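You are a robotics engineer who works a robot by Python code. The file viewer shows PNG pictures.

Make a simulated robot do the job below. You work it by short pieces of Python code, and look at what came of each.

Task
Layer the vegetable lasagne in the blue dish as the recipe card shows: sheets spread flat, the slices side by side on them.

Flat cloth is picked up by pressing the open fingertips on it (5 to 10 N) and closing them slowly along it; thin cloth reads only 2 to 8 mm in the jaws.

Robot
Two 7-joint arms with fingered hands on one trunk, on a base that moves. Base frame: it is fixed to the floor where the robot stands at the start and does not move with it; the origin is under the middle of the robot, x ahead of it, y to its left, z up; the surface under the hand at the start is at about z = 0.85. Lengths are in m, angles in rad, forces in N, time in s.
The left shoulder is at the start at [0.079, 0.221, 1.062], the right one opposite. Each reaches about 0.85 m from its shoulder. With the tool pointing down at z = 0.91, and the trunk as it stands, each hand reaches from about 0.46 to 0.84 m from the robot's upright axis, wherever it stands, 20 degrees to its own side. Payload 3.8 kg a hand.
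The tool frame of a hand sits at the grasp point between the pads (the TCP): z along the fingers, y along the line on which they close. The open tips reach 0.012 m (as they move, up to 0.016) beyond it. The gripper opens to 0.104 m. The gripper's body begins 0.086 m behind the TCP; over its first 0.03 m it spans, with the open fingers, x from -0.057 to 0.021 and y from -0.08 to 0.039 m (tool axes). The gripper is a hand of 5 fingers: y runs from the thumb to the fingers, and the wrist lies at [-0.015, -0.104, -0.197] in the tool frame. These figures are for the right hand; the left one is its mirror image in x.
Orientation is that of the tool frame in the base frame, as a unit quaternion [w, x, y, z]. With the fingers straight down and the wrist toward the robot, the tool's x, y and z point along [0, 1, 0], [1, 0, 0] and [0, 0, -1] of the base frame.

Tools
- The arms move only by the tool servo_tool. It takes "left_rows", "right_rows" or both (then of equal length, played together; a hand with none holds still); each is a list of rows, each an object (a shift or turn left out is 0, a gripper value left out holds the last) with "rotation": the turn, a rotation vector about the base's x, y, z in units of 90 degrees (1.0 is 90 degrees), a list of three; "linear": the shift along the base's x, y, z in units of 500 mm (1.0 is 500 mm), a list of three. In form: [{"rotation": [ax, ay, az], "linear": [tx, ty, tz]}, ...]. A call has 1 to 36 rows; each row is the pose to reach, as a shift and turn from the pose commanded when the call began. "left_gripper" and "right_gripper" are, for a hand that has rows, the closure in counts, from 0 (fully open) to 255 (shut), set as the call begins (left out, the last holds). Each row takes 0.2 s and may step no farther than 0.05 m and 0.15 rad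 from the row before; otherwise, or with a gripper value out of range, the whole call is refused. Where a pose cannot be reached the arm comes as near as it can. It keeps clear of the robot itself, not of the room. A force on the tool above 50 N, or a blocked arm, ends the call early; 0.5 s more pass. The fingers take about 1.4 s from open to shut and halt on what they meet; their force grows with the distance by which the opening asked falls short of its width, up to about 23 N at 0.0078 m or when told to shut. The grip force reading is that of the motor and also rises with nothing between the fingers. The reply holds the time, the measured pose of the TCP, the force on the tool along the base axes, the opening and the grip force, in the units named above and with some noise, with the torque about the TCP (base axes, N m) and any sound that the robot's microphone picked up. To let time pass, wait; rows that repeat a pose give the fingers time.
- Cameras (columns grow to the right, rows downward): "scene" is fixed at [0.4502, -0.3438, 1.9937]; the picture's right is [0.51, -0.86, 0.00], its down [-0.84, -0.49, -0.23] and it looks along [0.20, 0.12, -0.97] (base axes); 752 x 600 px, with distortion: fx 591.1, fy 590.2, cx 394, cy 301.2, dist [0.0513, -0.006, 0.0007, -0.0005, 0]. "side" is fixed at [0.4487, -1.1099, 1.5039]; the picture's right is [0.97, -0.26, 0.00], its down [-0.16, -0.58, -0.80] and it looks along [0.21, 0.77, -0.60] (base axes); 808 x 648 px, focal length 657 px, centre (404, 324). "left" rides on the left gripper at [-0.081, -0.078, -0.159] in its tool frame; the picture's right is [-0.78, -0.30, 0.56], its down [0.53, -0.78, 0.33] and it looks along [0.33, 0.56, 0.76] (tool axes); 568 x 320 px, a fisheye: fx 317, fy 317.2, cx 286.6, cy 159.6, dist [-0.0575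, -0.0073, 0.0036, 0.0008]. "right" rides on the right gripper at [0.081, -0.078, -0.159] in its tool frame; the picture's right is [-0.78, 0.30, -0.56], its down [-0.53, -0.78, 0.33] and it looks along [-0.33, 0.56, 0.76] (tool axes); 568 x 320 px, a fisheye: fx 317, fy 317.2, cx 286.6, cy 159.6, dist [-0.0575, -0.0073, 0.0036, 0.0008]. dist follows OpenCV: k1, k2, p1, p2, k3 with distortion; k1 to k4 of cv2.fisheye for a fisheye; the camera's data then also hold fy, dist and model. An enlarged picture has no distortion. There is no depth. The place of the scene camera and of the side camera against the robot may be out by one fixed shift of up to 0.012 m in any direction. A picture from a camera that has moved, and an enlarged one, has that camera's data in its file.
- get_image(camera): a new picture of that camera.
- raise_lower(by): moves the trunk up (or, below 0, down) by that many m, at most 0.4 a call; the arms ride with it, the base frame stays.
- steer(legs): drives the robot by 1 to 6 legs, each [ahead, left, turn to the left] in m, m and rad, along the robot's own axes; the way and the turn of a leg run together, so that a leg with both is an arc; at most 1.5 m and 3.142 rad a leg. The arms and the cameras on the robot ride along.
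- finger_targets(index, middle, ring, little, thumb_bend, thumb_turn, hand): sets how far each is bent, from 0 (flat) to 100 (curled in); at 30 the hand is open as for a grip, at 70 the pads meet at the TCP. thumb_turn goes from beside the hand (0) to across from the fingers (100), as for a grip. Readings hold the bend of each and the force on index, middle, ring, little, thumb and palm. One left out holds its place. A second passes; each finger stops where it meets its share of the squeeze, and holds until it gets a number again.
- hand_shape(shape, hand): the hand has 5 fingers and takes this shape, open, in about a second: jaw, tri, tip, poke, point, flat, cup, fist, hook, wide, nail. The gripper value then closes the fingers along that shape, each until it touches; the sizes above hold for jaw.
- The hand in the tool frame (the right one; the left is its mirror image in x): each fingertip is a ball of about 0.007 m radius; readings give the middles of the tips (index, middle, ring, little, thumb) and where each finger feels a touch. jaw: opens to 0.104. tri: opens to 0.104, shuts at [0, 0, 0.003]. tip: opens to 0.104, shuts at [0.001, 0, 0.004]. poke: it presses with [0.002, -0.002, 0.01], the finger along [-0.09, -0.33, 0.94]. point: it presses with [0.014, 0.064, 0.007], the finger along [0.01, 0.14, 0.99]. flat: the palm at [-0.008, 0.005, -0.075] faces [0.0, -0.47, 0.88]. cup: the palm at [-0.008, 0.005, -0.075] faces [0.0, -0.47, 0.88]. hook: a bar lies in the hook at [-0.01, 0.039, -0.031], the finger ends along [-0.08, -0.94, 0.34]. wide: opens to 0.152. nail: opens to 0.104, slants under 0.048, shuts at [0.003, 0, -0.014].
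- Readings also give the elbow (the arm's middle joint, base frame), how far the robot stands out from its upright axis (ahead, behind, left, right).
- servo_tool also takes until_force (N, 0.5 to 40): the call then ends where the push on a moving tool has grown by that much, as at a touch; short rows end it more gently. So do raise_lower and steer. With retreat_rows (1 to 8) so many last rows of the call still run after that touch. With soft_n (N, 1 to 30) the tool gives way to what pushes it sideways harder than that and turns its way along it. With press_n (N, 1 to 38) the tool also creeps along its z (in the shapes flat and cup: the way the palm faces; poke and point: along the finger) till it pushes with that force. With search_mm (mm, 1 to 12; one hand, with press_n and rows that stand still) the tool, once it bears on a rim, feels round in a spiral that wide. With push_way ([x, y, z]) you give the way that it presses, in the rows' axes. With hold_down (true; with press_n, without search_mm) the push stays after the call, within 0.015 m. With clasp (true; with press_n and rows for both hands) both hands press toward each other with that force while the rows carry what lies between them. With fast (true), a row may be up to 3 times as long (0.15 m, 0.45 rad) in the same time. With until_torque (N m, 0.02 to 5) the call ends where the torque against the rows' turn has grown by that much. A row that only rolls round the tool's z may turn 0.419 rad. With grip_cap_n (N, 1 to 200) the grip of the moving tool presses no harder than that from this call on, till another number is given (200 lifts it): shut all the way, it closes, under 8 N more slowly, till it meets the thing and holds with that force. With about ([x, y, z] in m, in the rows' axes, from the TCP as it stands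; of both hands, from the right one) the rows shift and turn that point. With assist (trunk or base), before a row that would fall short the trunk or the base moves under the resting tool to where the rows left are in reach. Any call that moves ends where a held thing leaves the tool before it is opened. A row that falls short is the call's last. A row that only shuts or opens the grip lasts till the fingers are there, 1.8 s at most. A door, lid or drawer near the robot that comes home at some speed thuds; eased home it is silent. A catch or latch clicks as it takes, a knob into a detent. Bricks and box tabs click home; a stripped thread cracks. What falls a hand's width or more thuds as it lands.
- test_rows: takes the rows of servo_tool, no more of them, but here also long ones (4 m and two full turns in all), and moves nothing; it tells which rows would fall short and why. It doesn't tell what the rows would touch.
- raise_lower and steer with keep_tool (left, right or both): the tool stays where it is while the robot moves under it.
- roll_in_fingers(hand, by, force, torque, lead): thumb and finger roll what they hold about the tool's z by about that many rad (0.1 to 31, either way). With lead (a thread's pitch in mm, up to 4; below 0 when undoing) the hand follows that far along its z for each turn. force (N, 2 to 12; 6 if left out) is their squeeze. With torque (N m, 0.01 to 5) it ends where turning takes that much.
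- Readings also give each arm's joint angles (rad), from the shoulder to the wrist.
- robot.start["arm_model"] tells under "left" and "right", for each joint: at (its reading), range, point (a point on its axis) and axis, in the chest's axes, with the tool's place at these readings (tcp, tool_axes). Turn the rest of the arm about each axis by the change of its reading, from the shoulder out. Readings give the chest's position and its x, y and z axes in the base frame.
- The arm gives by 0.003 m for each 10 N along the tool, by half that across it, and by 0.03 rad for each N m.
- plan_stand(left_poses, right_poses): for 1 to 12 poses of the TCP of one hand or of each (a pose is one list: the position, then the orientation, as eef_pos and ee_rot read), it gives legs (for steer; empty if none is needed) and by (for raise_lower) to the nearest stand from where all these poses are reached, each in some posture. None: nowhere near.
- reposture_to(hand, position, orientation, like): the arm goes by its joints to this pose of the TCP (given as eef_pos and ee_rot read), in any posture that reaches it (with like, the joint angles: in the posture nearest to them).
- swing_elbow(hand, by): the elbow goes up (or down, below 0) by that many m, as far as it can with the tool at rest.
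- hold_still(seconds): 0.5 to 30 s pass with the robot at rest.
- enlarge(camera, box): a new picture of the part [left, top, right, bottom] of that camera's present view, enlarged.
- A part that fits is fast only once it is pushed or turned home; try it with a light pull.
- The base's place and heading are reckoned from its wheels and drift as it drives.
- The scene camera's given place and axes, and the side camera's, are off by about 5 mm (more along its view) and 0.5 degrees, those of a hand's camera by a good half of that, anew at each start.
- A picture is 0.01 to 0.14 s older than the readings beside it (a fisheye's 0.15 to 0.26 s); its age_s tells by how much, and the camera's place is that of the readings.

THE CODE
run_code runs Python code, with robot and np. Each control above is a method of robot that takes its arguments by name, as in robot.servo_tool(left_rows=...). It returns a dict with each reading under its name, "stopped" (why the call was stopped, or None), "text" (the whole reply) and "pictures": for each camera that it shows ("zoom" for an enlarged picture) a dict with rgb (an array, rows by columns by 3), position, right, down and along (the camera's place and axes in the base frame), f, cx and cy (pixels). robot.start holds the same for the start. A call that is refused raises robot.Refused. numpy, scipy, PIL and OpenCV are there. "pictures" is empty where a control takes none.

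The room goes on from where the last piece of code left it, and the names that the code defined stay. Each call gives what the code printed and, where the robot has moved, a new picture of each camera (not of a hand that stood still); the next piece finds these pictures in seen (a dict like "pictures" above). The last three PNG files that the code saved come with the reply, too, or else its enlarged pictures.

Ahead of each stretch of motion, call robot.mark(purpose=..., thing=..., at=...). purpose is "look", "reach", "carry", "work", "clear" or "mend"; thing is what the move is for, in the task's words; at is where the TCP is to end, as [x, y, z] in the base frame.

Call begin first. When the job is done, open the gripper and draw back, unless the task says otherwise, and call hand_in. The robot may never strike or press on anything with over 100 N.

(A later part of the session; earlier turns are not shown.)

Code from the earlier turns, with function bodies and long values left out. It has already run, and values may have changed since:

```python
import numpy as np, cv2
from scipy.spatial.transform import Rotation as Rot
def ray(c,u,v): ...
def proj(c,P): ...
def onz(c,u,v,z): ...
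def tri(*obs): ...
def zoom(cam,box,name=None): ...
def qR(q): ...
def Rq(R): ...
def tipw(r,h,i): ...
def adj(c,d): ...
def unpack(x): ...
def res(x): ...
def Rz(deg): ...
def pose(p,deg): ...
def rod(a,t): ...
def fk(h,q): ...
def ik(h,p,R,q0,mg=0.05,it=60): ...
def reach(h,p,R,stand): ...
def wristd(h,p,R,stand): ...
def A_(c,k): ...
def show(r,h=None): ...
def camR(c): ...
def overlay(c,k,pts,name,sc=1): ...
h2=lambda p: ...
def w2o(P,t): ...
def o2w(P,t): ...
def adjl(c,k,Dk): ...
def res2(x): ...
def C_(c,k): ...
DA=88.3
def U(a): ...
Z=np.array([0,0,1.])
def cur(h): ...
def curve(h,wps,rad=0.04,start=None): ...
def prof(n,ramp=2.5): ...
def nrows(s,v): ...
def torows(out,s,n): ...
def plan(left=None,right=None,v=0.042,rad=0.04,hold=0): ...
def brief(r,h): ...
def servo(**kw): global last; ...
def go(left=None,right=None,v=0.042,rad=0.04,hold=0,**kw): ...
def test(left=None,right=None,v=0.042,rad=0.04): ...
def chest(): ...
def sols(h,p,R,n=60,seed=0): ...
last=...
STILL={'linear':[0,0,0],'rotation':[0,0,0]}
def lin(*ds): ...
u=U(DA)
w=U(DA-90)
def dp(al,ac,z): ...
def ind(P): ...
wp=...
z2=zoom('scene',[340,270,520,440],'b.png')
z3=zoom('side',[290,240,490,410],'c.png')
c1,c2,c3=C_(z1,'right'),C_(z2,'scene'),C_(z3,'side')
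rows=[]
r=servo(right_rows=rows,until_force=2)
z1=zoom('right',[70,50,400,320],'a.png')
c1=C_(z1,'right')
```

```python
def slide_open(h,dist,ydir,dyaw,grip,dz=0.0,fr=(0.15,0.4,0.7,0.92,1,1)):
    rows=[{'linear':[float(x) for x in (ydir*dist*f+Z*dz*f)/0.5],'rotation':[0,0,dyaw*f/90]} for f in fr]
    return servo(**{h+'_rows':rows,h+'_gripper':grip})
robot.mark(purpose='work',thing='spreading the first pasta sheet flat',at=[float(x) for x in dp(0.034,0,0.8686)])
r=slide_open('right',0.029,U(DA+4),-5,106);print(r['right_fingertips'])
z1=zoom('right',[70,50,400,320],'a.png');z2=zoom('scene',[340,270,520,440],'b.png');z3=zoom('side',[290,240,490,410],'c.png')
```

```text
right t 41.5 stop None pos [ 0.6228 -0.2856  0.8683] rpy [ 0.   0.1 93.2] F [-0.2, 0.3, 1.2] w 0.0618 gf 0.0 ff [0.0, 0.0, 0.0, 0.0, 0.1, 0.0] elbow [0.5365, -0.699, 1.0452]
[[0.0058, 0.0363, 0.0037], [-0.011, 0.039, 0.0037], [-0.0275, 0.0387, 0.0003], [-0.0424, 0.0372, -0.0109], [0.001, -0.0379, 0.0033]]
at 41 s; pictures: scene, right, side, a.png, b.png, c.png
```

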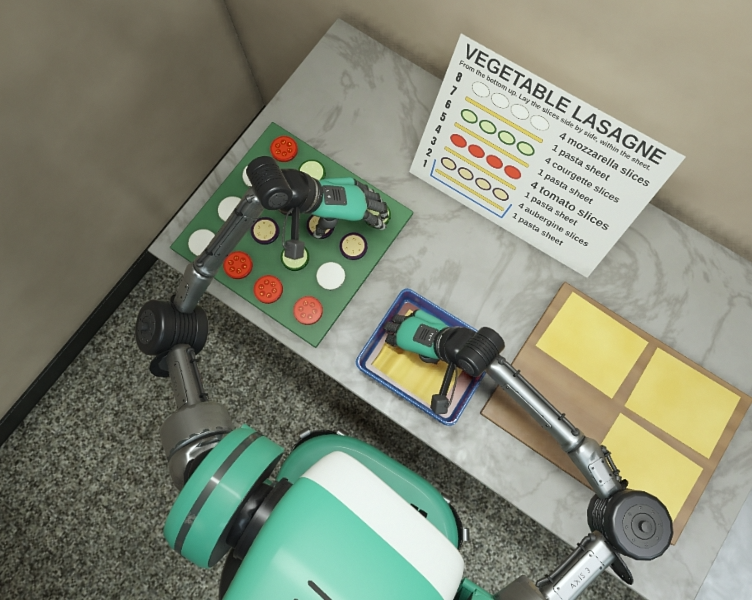

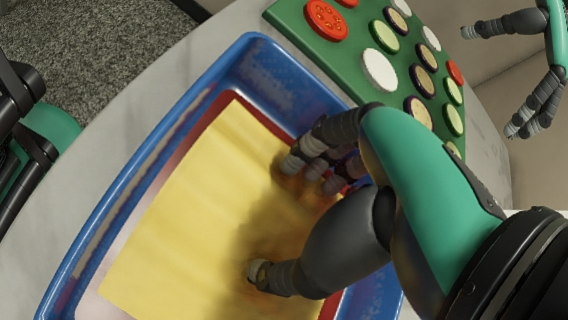

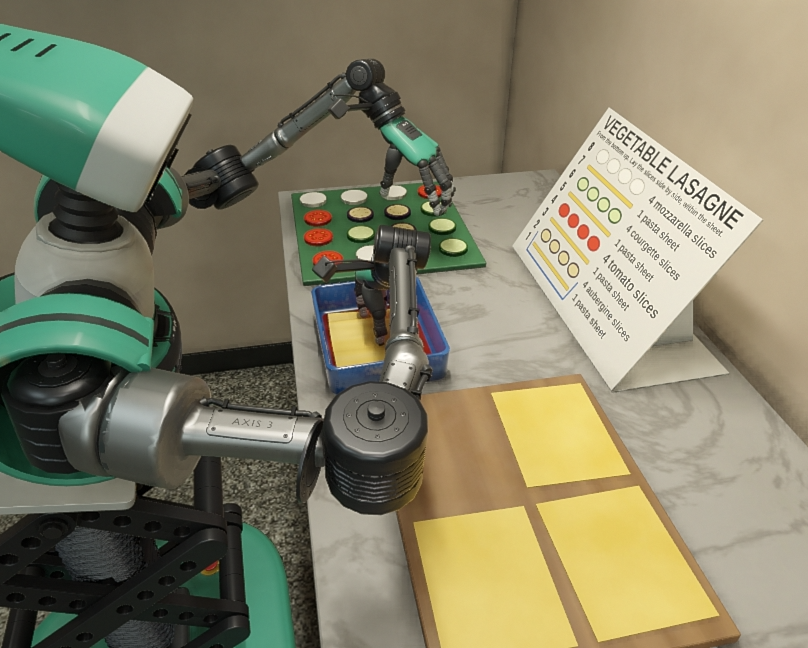

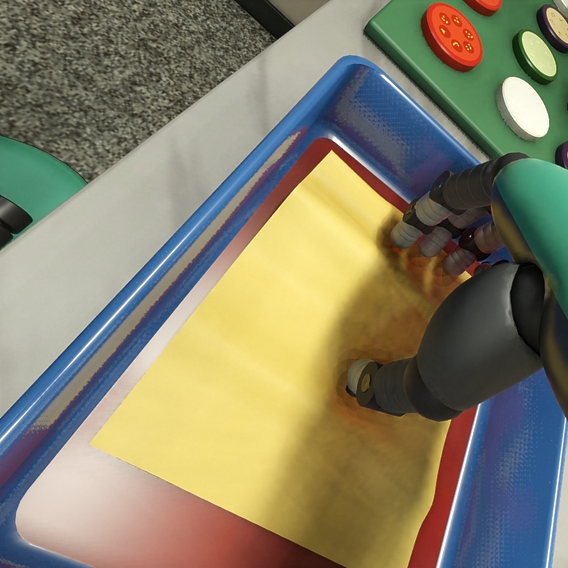

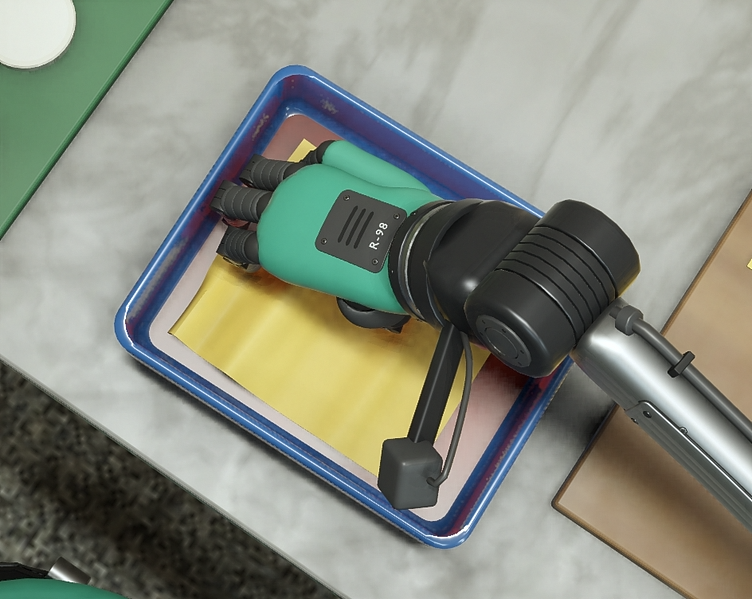

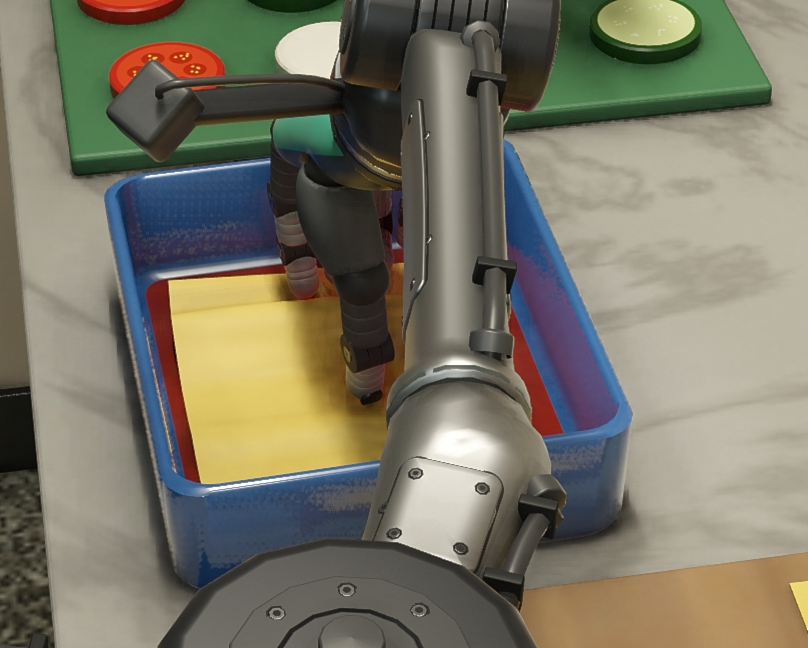

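```python
c1,c2,c3=C_(z1,'right'),C_(z2,'scene'),C_(z3,'side')
print(ind(onz(c1,90,443,0.859)),ind(onz(c1,332,151,0.859)),ind(onz(c2,168,334,0.859)),ind(onz(c2,304,138,0.859)),ind(onz(c1,350,567,0.859)),ind(onz(c1,408,567,0.859)))
print(ind(tri((c1,332,151),(c2,168,334),(c3,168,280))[0]))
print('sauce',ind(onz(c2,150,337,0.858)),ind(onz(c2,295,115,0.858)))
```

```text
[-0.0648 -0.0719  0.859 ] [ 0.0899 -0.0664  0.859 ] [ 0.0847 -0.0676  0.859 ] [0.0803 0.0641 0.859 ] [-0.0657  0.0333  0.859 ] [-0.0578  0.0601  0.859 ]
[ 0.084  -0.0671  0.866 ]
sauce [ 0.0922 -0.0741  0.858 ] [0.0916 0.0727 0.858 ]
at 41 s; pictures: none, as the robot has not moved
```

```python
za=zoom('side',[318,295,428,385],'a.png');zb=zoom('scene',[365,330,475,425],'b.png');zc=zoom('right',[80,80,330,320],'c.png')
```

```text
at 41 s; pictures: a.png, b.png, c.png
```

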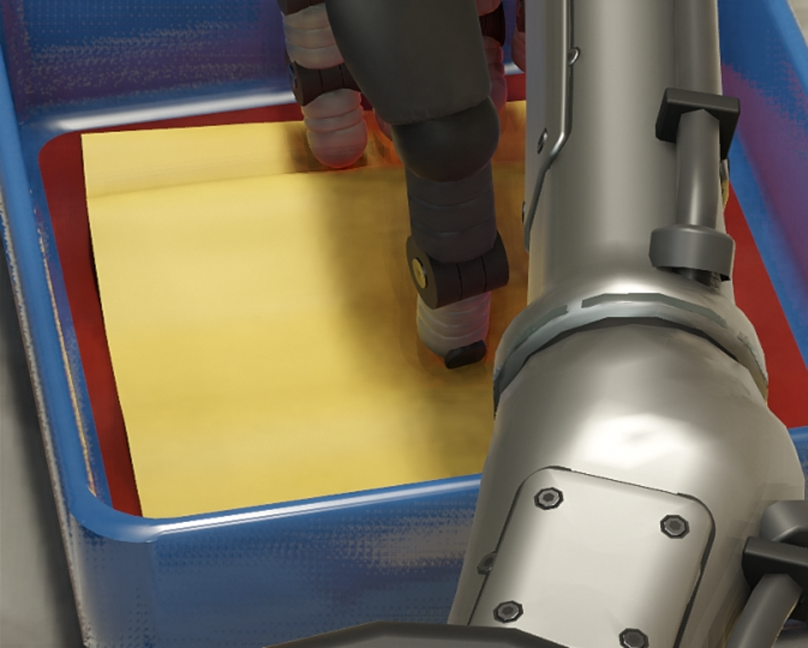

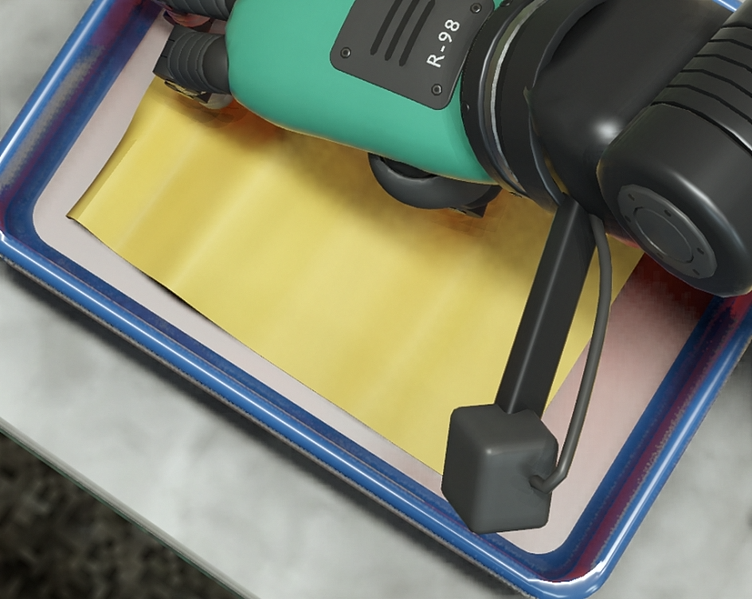

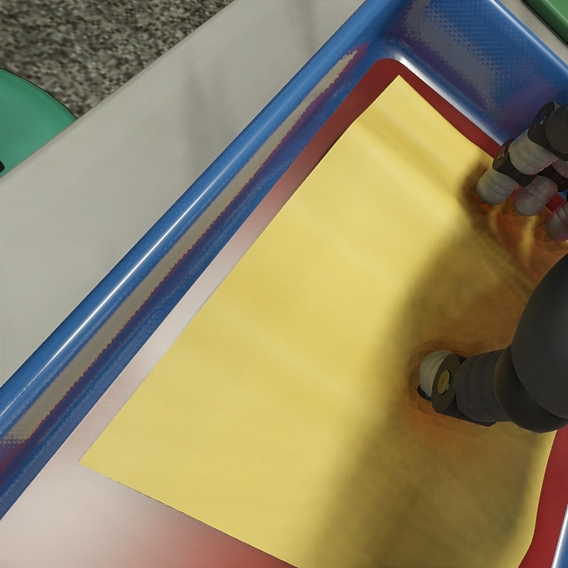

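```python
za=zoom('right',[195,85,275,165],'a.png');zb=zoom('scene',[365,330,415,375],'b.png');zc=zoom('left',[400,0,568,110],'c.png')
```

```text
at 41 s; pictures: a.png, b.png, c.png
```

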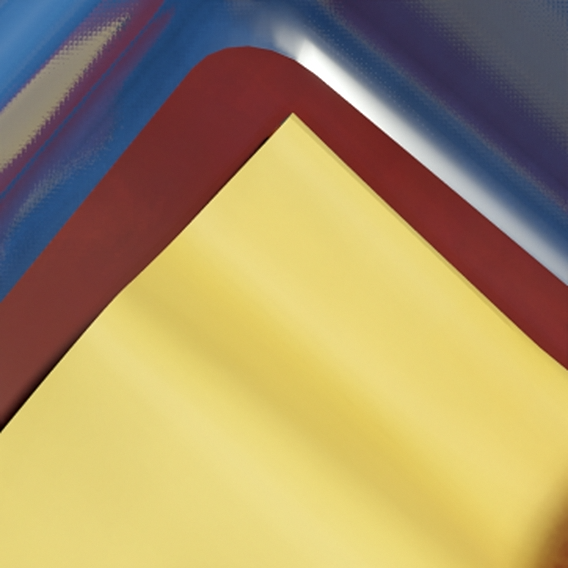

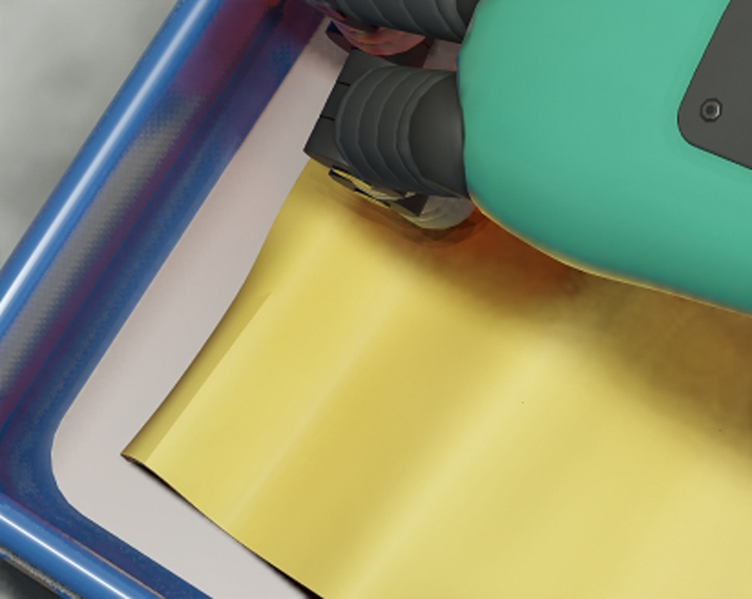

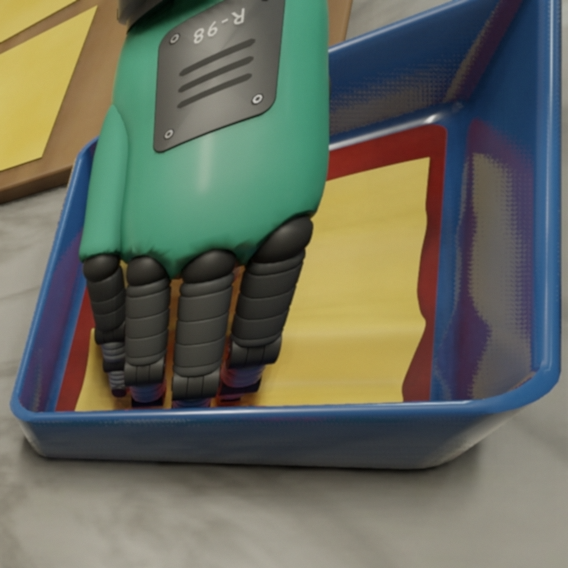

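```python
def ymask(c):
    a=c['rgb'].astype(float);return ((a[...,1]>0.72*a[...,0])&(a[...,2]<0.72*a[...,1])&(a[...,0]>110)).astype(np.uint8)
cl=C_(zc,'left');c2=C_(z2,'scene')
m2=ymask(z2);ml=ymask(zc)
edge=[]
for v in range(160,402,10):
    xs=np.nonzero(ml[v,330:440])[0]
    if len(xs)==0:continue
    uu=330+xs.max()+0.5;o,d=ray(cl,uu,v)
    best=None
    for zz in np.arange(0.885,0.850,-0.0005):
        P=o+d*(zz-o[2])/d[2];uv=proj(c2,P)[0]
        # go down the ray until it leaves the sheet in the scene view
        inside=m2[int(round(uv[1])),int(round(uv[0]))]
        if inside:best=P
    if best is not None:edge.append(ind(best))
print(np.array(edge))
```

```text
[[-0.0499 -0.0709  0.8725]
 [-0.0498 -0.0723  0.867 ]
 [-0.0435 -0.0722  0.867 ]
 [-0.0379 -0.0722  0.8665]
 [-0.0307 -0.0719  0.8675]
 [-0.024  -0.0719  0.868 ]
 [-0.0163 -0.072   0.8695]
 [-0.0104 -0.0719  0.8695]
 [-0.0056 -0.0718  0.8685]
 [-0.0009 -0.0717  0.8675]
 [ 0.0048 -0.0713  0.8675]
 [ 0.0105 -0.0712  0.8675]
 [ 0.0162 -0.0711  0.8675]
 [ 0.0226 -0.0708  0.8685]
 [ 0.0299 -0.0707  0.8705]
 [ 0.0383 -0.0708  0.874 ]
 [ 0.0486 -0.0707  0.88  ]
 [ 0.0537 -0.0706  0.88  ]
 [ 0.0571 -0.0703  0.878 ]
 [ 0.0598 -0.0699  0.875 ]
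 [ 0.0634 -0.0696  0.873 ]
 [ 0.0677 -0.0689  0.872 ]
 [ 0.0713 -0.0685  0.87  ]
 [ 0.077  -0.0679  0.871 ]]
at 41 s; pictures: none, as the robot has not moved
```

```python
robot.mark(purpose='work',thing='spreading the first pasta sheet flat',at=[float(x) for x in dp(0.014,0.002,0.8682)])
r=servo(right_rows=lin(*[-u*0.018*f+w*0.003*f-Z*0.0004 for f in (0.1,0.35,0.65,0.9,1)]));print(r['right_fingertips'])
z1=zoom('right',[70,50,400,320],'a.png');z2=zoom('scene',[340,270,520,440],'b.png');zc=zoom('left',[400,0,568,110],'c.png')
```

```text
right t 42.9 stop None pos [ 0.6226 -0.3027  0.869 ] rpy [ 0.   0.1 93.2] F [-0.5, 0.3, 1.9] w 0.0609 gf 0.0 ff [0.0, 0.0, 0.1, 0.1, 0.0, 0.0] elbow [0.5293, -0.7152, 1.0411]
[[0.0059, 0.0384, 0.0047], [-0.0107, 0.0369, 0.0038], [-0.0275, 0.0387, 0.0003], [-0.0424, 0.0372, -0.0109], [0.001, -0.0379, 0.0033]]
at 43 s; pictures: scene, right, side, a.png, b.png, c.png
```

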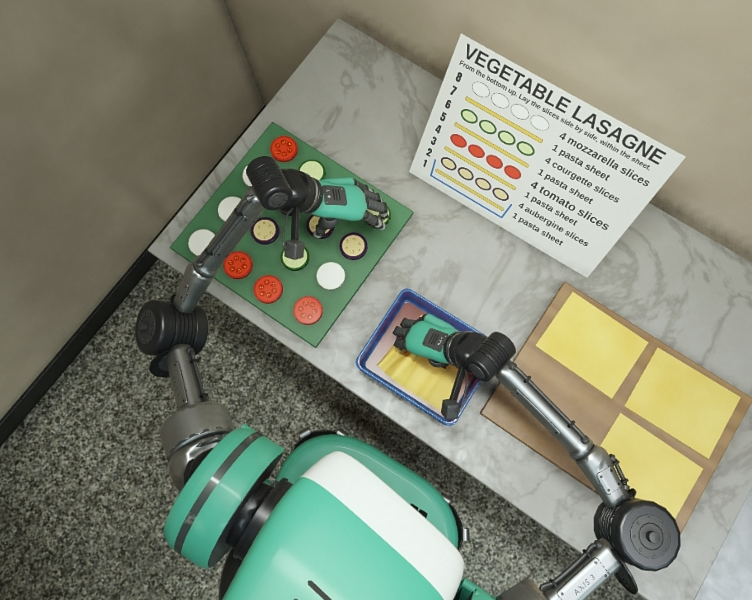

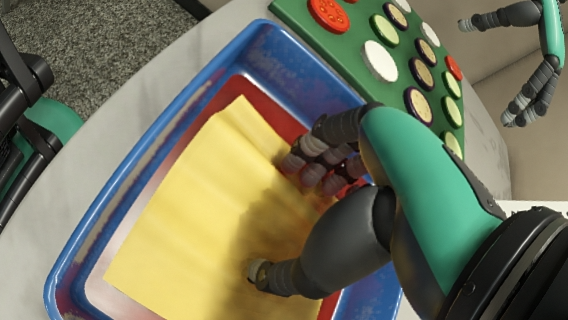

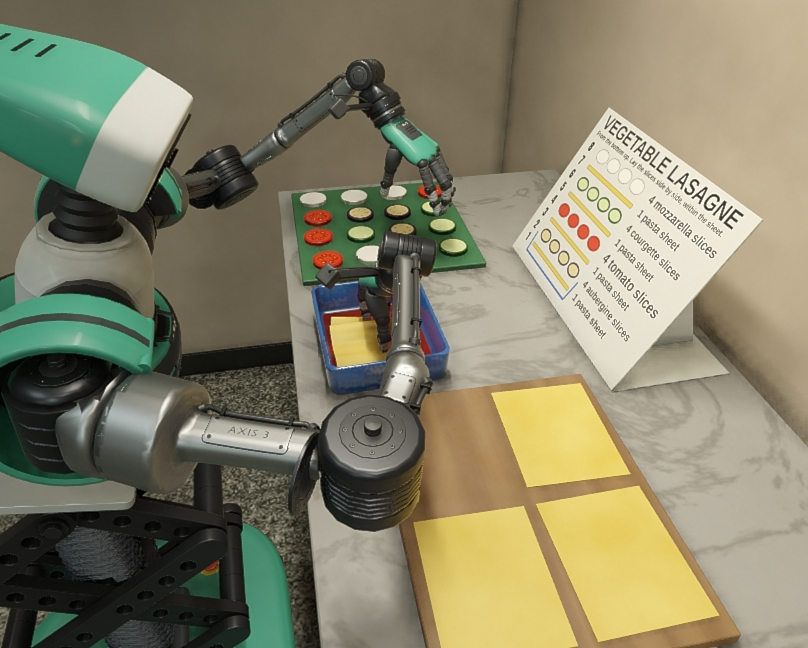

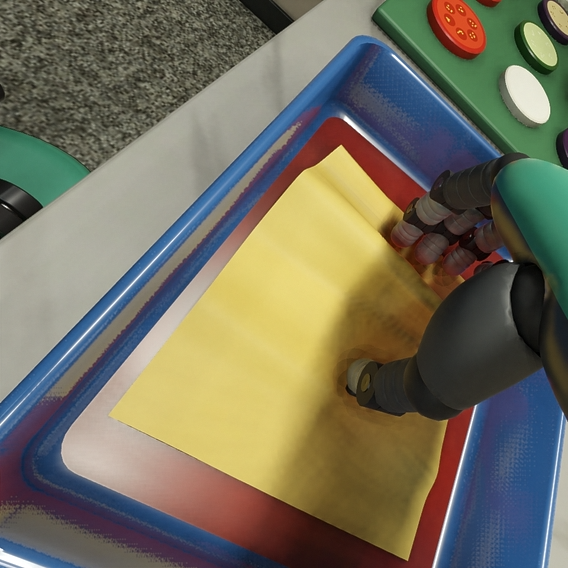

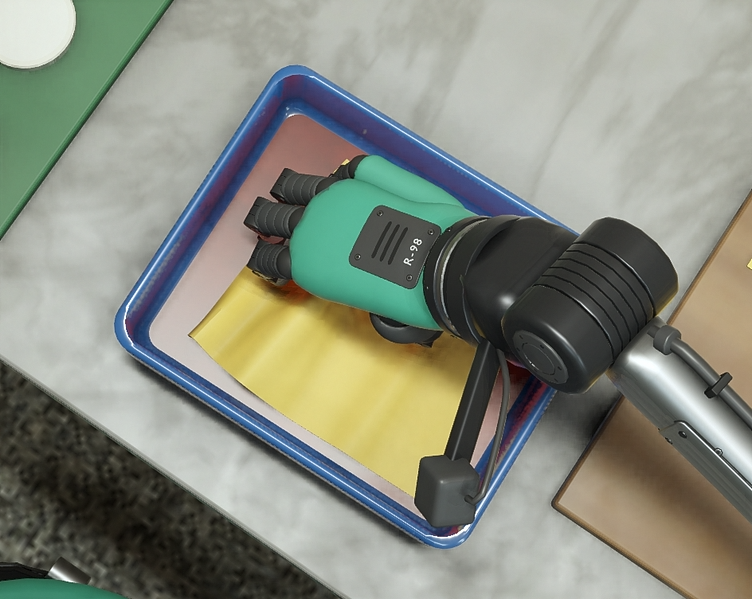

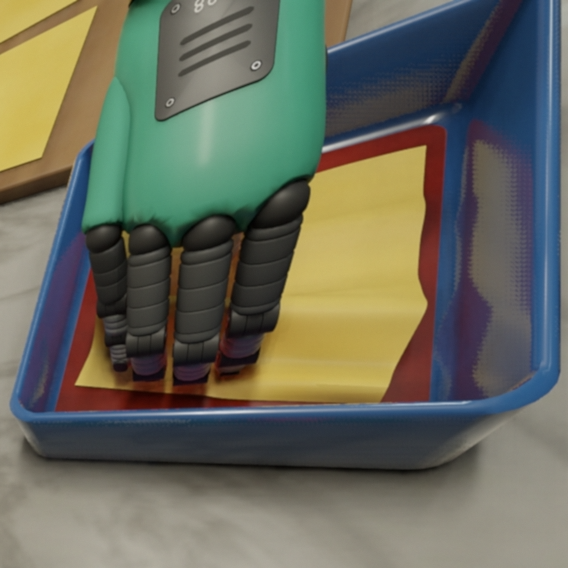

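```python
c1,c2,cl=C_(z1,'right'),C_(z2,'scene'),C_(zc,'left')
print('near right',ind(onz(c1,109,415,0.859)),ind(onz(cl,426,145,0.859)))
print('far right',ind(onz(c1,408,560,0.859)))
print('near left',ind(onz(c1,341,145,0.859)),ind(onz(c2,189,336,0.859)),ind(onz(cl,382,402,0.859)))
print('far left',ind(onz(cl,75,384,0.859)))
print('mid left',ind(onz(cl,230,398,0.859)))
print('peak',ind(tri((c1,304,170),(cl,428,302))[0]))
za=zoom('left',[420,30,530,110],'a.png');zb=zoom('scene',[365,320,435,385],'b.png');z3=zoom('side',[318,295,428,385],'c.png')
print(last['right_wrist_torque'])
```

```text
near right [-0.0747 -0.0705  0.859 ] [-0.0759 -0.0732  0.859 ]
far right [-0.0741  0.0618  0.859 ]
near left [ 0.0798 -0.0623  0.859 ] [ 0.0745 -0.0624  0.859 ] [ 0.0753 -0.0656  0.859 ]
far left [0.0546 0.0657 0.859 ]
mid left [ 0.07   -0.0125  0.859 ]
peak [ 0.0377 -0.0709  0.8779]
[0.02, 0.02, -0.01]
at 43 s; pictures: a.png, b.png, c.png
```

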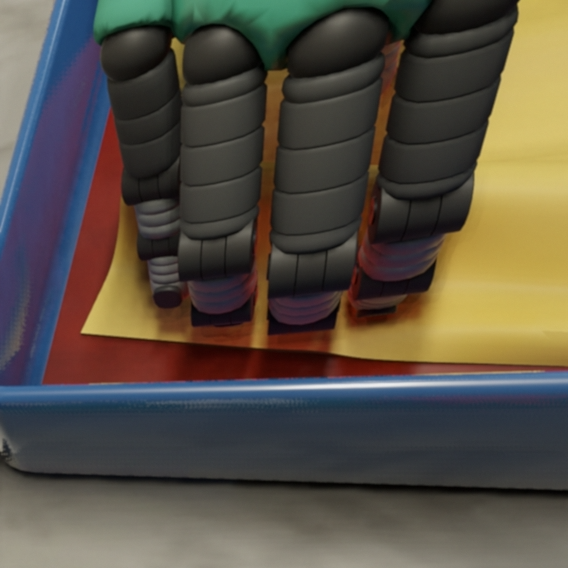

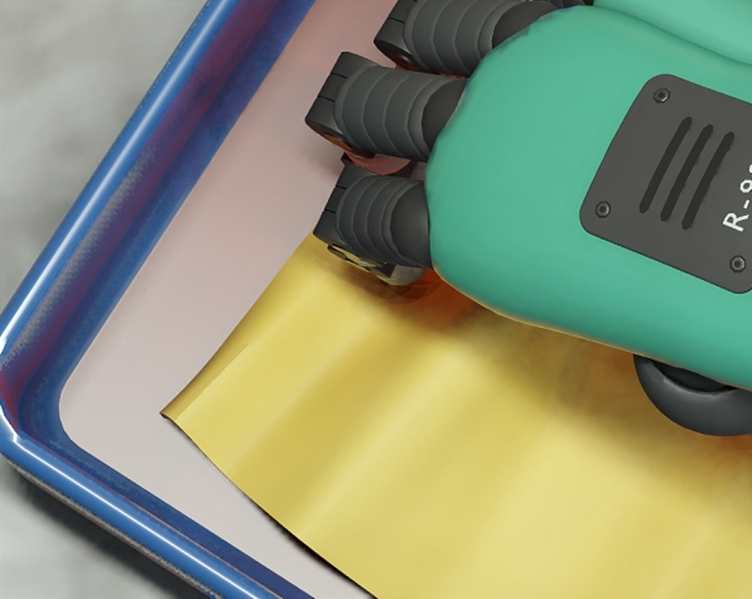

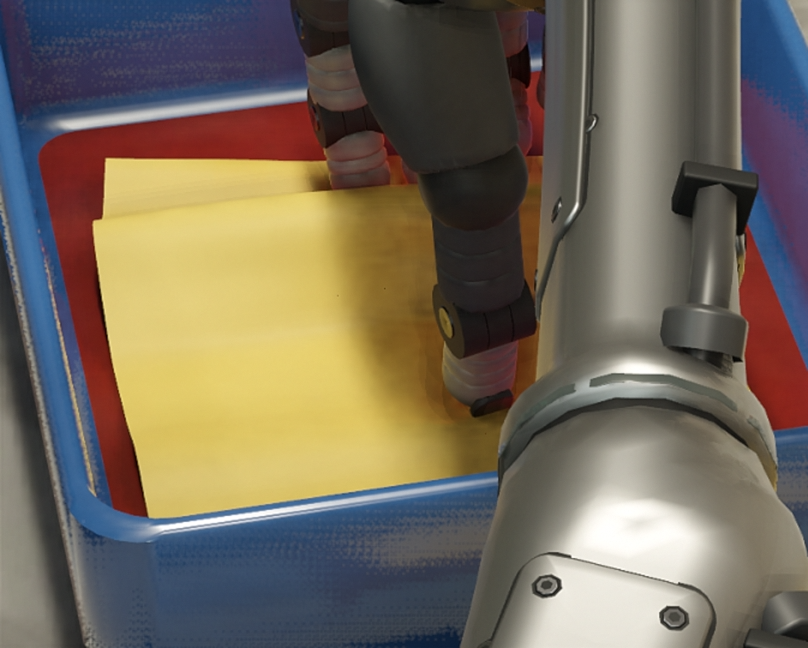

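```python
robot.mark(purpose='mend',thing='the ridge left in the first pasta sheet',at=[float(x) for x in dp(0.019,0,0.868)])
r=servo(right_rows=[STILL]*3,press_n=6);print(r['right_wrist_torque'])
r=servo(right_rows=lin(*[u*0.004*f for f in (0.4,0.8,1,1)]),press_n=6,right_gripper=38);print(r['right_fingertips'],r['right_wrist_torque'])
z1=zoom('right',[70,50,400,320],'a.png');z2=zoom('scene',[340,270,520,440],'b.png');zc=zoom('left',[400,0,568,110],'c.png')
```

```text
right t 43.8 stop None pos [ 0.6226 -0.3026  0.8685] rpy [-0.1  0.  93.3] F [-0.8, -0.4, 6.3] w 0.061 gf 0.0 ff [0.0, 0.0, 0.0, 0.0, 0.0, 0.0] elbow [0.5306, -0.715, 1.0441]
[0.06, -0.02, -0.03]
right t 45.2 stop None pos [ 0.6251 -0.2989  0.8694] rpy [-0.1  0.3 93. ] F [0.1, 0.0, 9.4] w 0.0823 gf 5.1 ff [0.1, 0.1, 0.0, 0.0, 0.0, 0.0] elbow [0.5322, -0.7102, 1.0413]
[[0.0051, 0.043, 0.005], [-0.0116, 0.0444, 0.0036], [-0.0283, 0.0449, -0.0001], [-0.0425, 0.0471, -0.014], [0.0006, -0.0373, 0.005]] [-0.21, 0.02, 0.0]
at 45 s; pictures: scene, right, side, a.png, b.png, c.png
```

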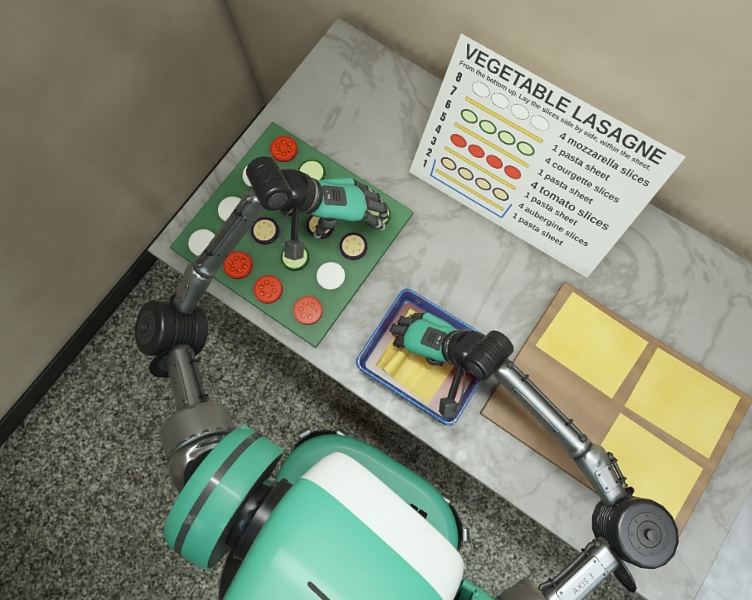

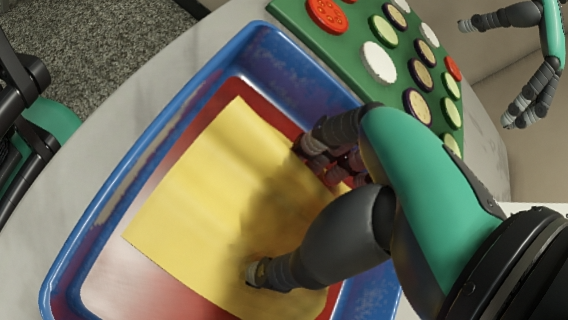

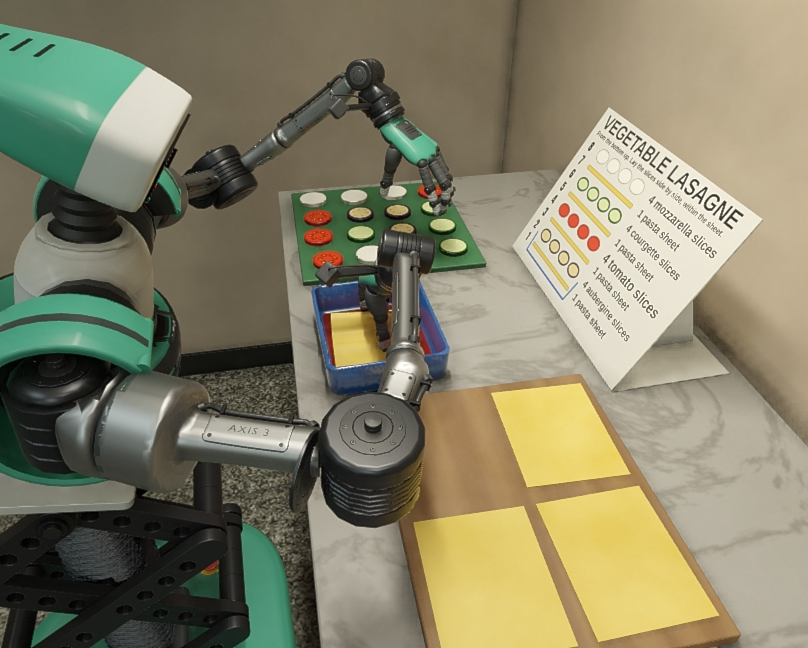

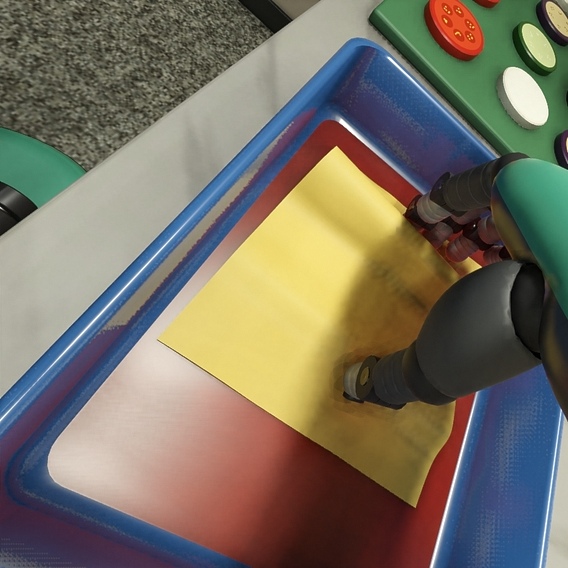

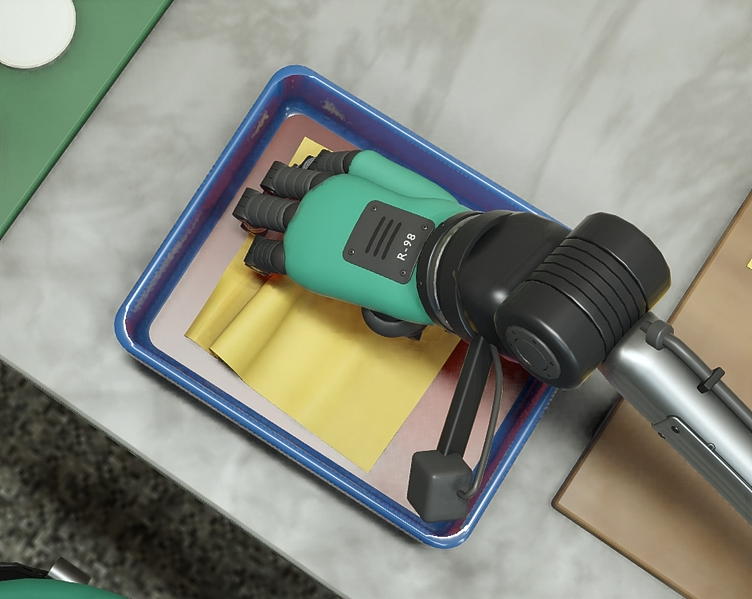

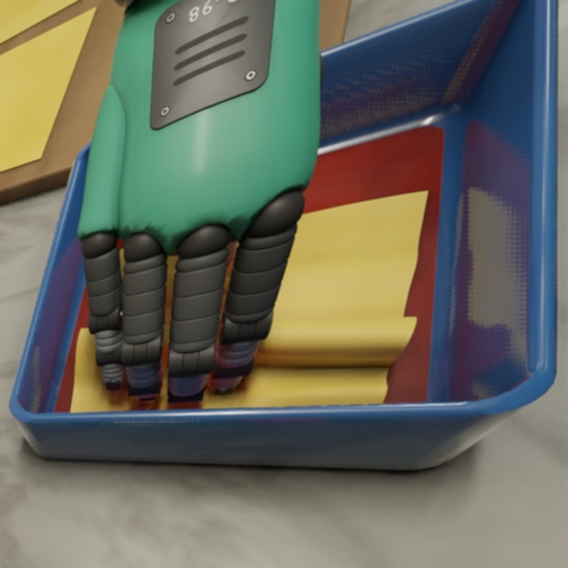

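```python
c1,c2,cl=C_(z1,'right'),C_(z2,'scene'),C_(zc,'left')
print('near right',ind(onz(c1,157,341,0.859)),ind(onz(c2,369,473,0.859)),'far right',ind(onz(c1,415,508,0.859)))
print('near left',ind(onz(c2,185,337,0.859)),'far left',ind(onz(c2,303,137,0.859)))
print('peak',ind(tri((c2,211,350),(cl,416,318))[0]))
g=robot.get_image(camera='right');print(g['text'])
za=zoom('right',[200,200,330,320],'a.png');zb=zoom('left',[420,30,530,110],'b.png');z3=zoom('side',[318,295,428,385],'c.png')
```

```text
near right [-0.045  -0.0718  0.859 ] [-0.0462 -0.0725  0.859 ] far right [-0.052   0.0578  0.859 ]
near left [ 0.0761 -0.064   0.859 ] far left [0.0811 0.0643 0.859 ]
peak [ 0.0572 -0.0646  0.8932]
taken
at 45 s; pictures: a.png, b.png, c.png
```

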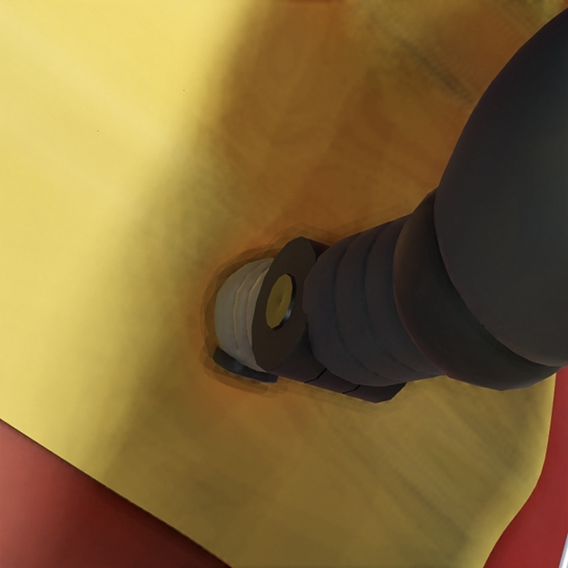

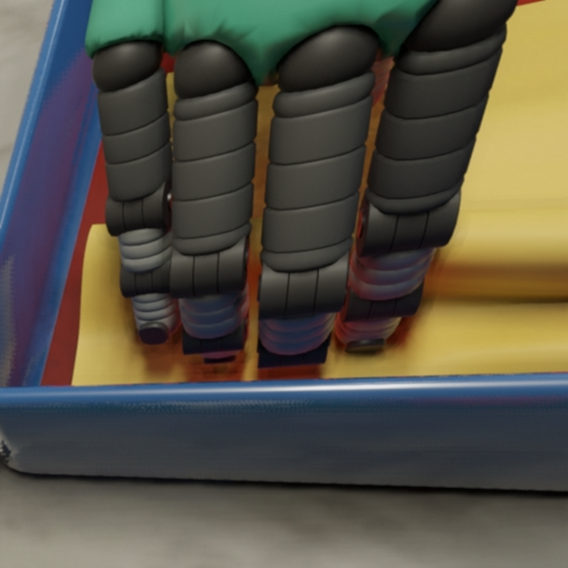

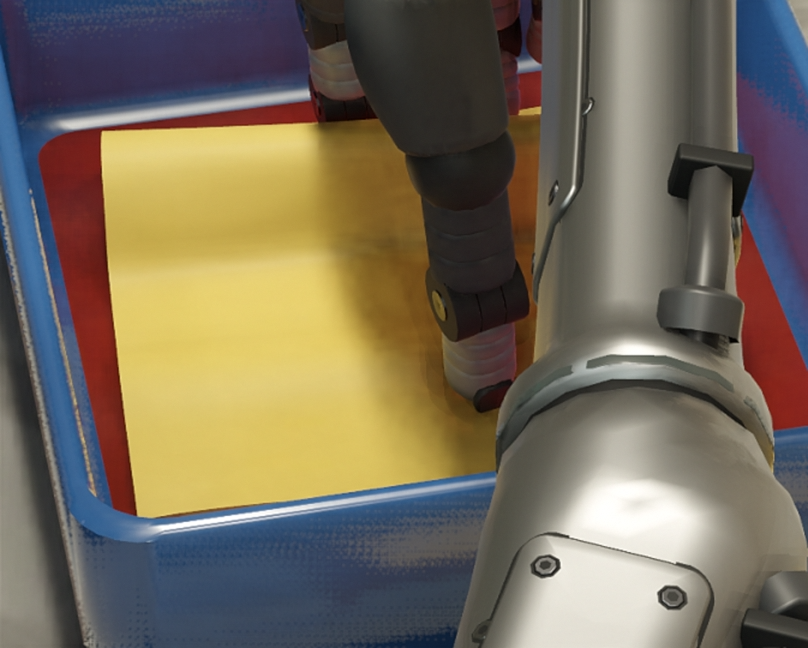

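```python
robot.mark(purpose='mend',thing='the pleat in the first pasta sheet',at=[float(x) for x in dp(0.019,0,0.874)])
r=servo(right_rows=lin(Z*0.006,Z*0.006));print(r['right_fingertips'],r['right_wrist_torque'],r['right_bend'])
z1=zoom('right',[70,50,400,320],'a.png');z2=zoom('scene',[340,270,520,440],'b.png');zc=zoom('left',[400,0,568,110],'c.png')
```

```text
right t 46.3 stop stopped in row 2 (right hand): the held thing left the tool; the commanded pose is now the measured one pos [ 0.625  -0.3     0.8717] rpy [-0.1  0.1 93.2] F [0.4, 0.5, 0.4] w 0.0906 gf 0.1 ff [0.0, 0.0, 0.0, 0.0, 0.0, 0.1] elbow [0.5322, -0.7102, 1.0413]
[[0.0064, 0.0502, 0.0035], [-0.0114, 0.0513, 0.0042], [-0.0276, 0.0512, 0.0004], [-0.0423, 0.0501, -0.015], [-0.0003, -0.0514, 0.0031]] [0.01, 0.03, -0.02] [36.0, 36.0, 36.0, 37.0, 35.0, 98.0]
at 46 s; pictures: scene, right, side, a.png, b.png, c.png
```

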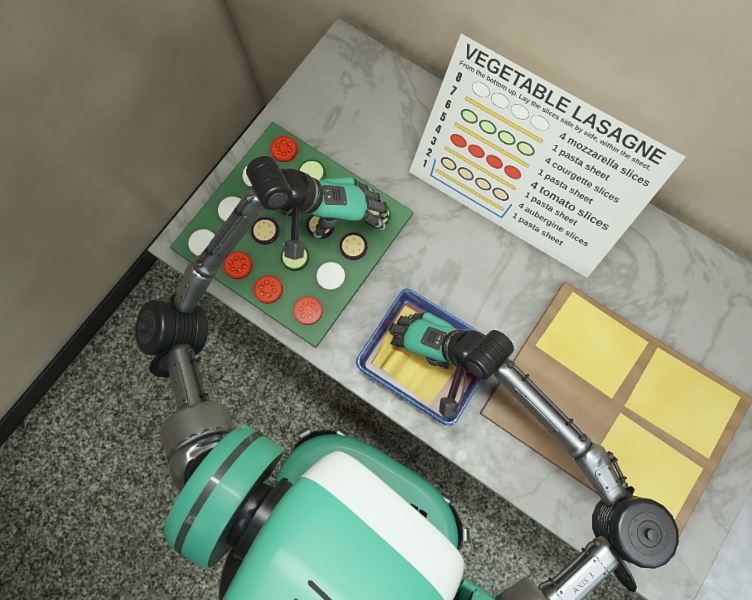

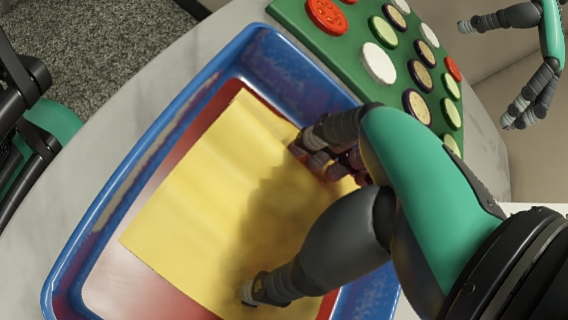

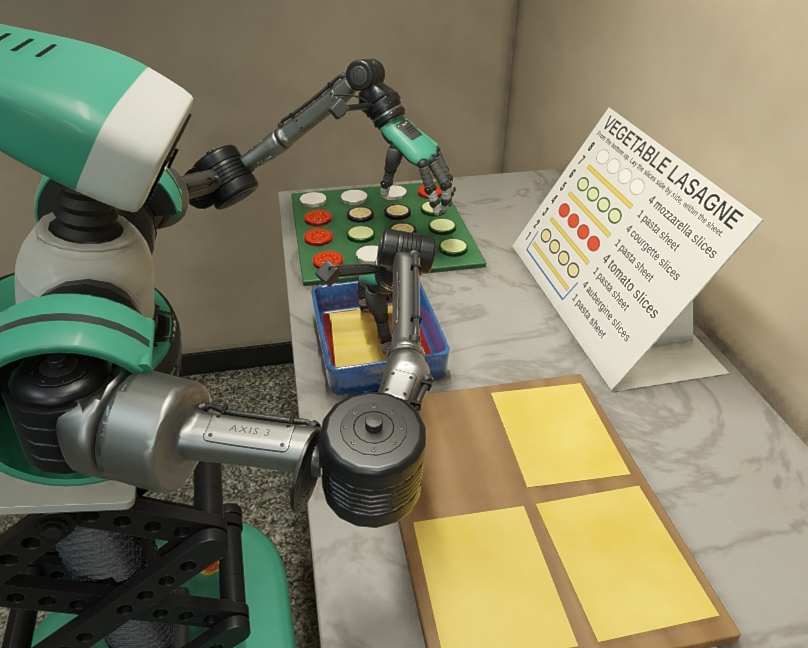

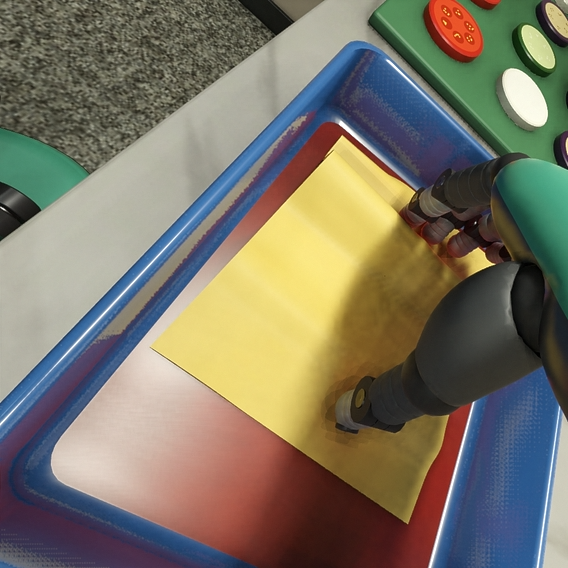

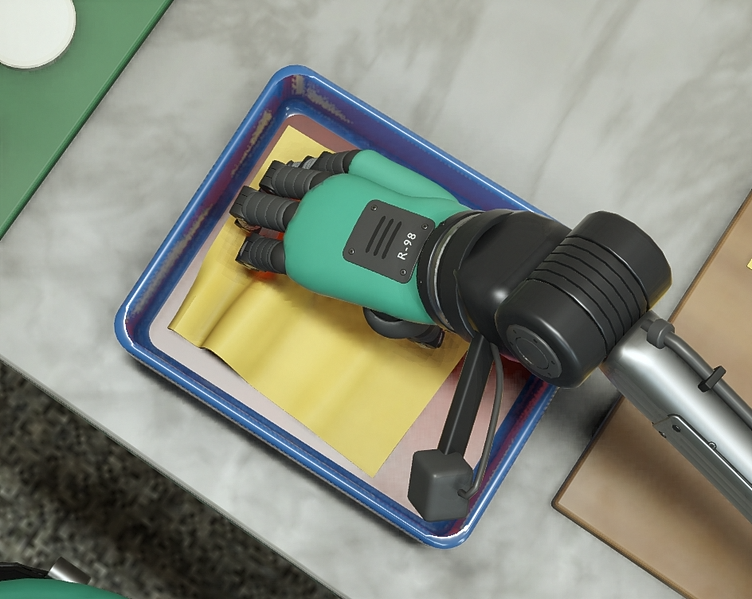

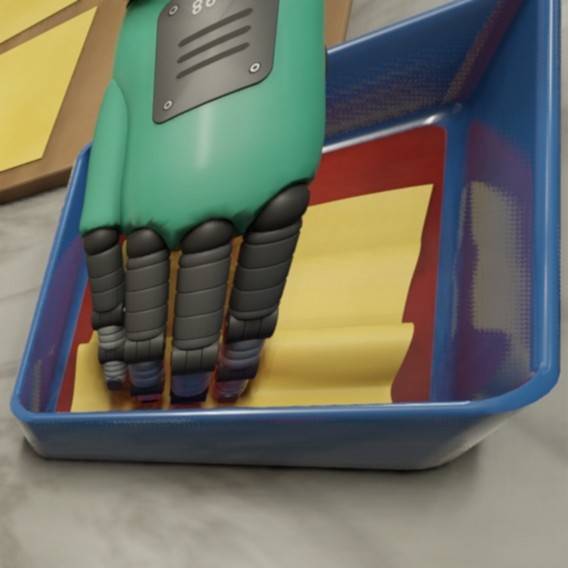

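```python
def tilt(R,deg,axis): return Rot.from_rotvec(np.radians(deg)*axis)*R
Rt=tilt(Rz(DA+1),0.7,w)
r=go(right=[(dp(0.039,0.0,0.872),Rt)],v=0.008,right_gripper=134);print(r['right_fingertips'],r['right_bend'])
r=servo(right_rows=lin(*[-Z*0.0015*i for i in range(1,6)]),until_force=3);print(r['right_wrist_torque'])
z1=zoom('right',[70,50,400,320],'a.png');zc=zoom('left',[400,0,568,110],'c.png')
```

```text
right t 47.8 stop None pos [ 0.624  -0.2764  0.8723] rpy [ 0.1 -0.6 89.3] F [-0.7, 0.3, 0.5] w 0.0486 gf 0.0 ff [0.0, 0.0, 0.1, 0.0, 0.0, 0.0] elbow [0.5377, -0.6957, 1.0435]
[[0.0065, 0.0316, 0.0041], [-0.0118, 0.0322, 0.0039], [-0.0282, 0.0322, 0.0004], [-0.0429, 0.0339, -0.012], [-0.0006, -0.0327, 0.0035]] [51.0, 51.0, 51.0, 51.0, 52.0, 100.0]
right t 49.3 stop stopped in row 5 (right hand): the force on the tool changed by as much as was asked; the commanded pose now lies on the row's line, as far along as the tool got pos [ 0.6242 -0.2782  0.868 ] rpy [ 0.  -0.6 89.3] F [0.0, -0.3, 1.9] w 0.0495 gf 0.0 ff [0.0, 0.0, 0.1, 0.1, 0.0, 0.0] elbow [0.5376, -0.6951, 1.0424]
[0.02, 0.02, -0.01]
at 49 s; pictures: scene, right, side, a.png, c.png
```

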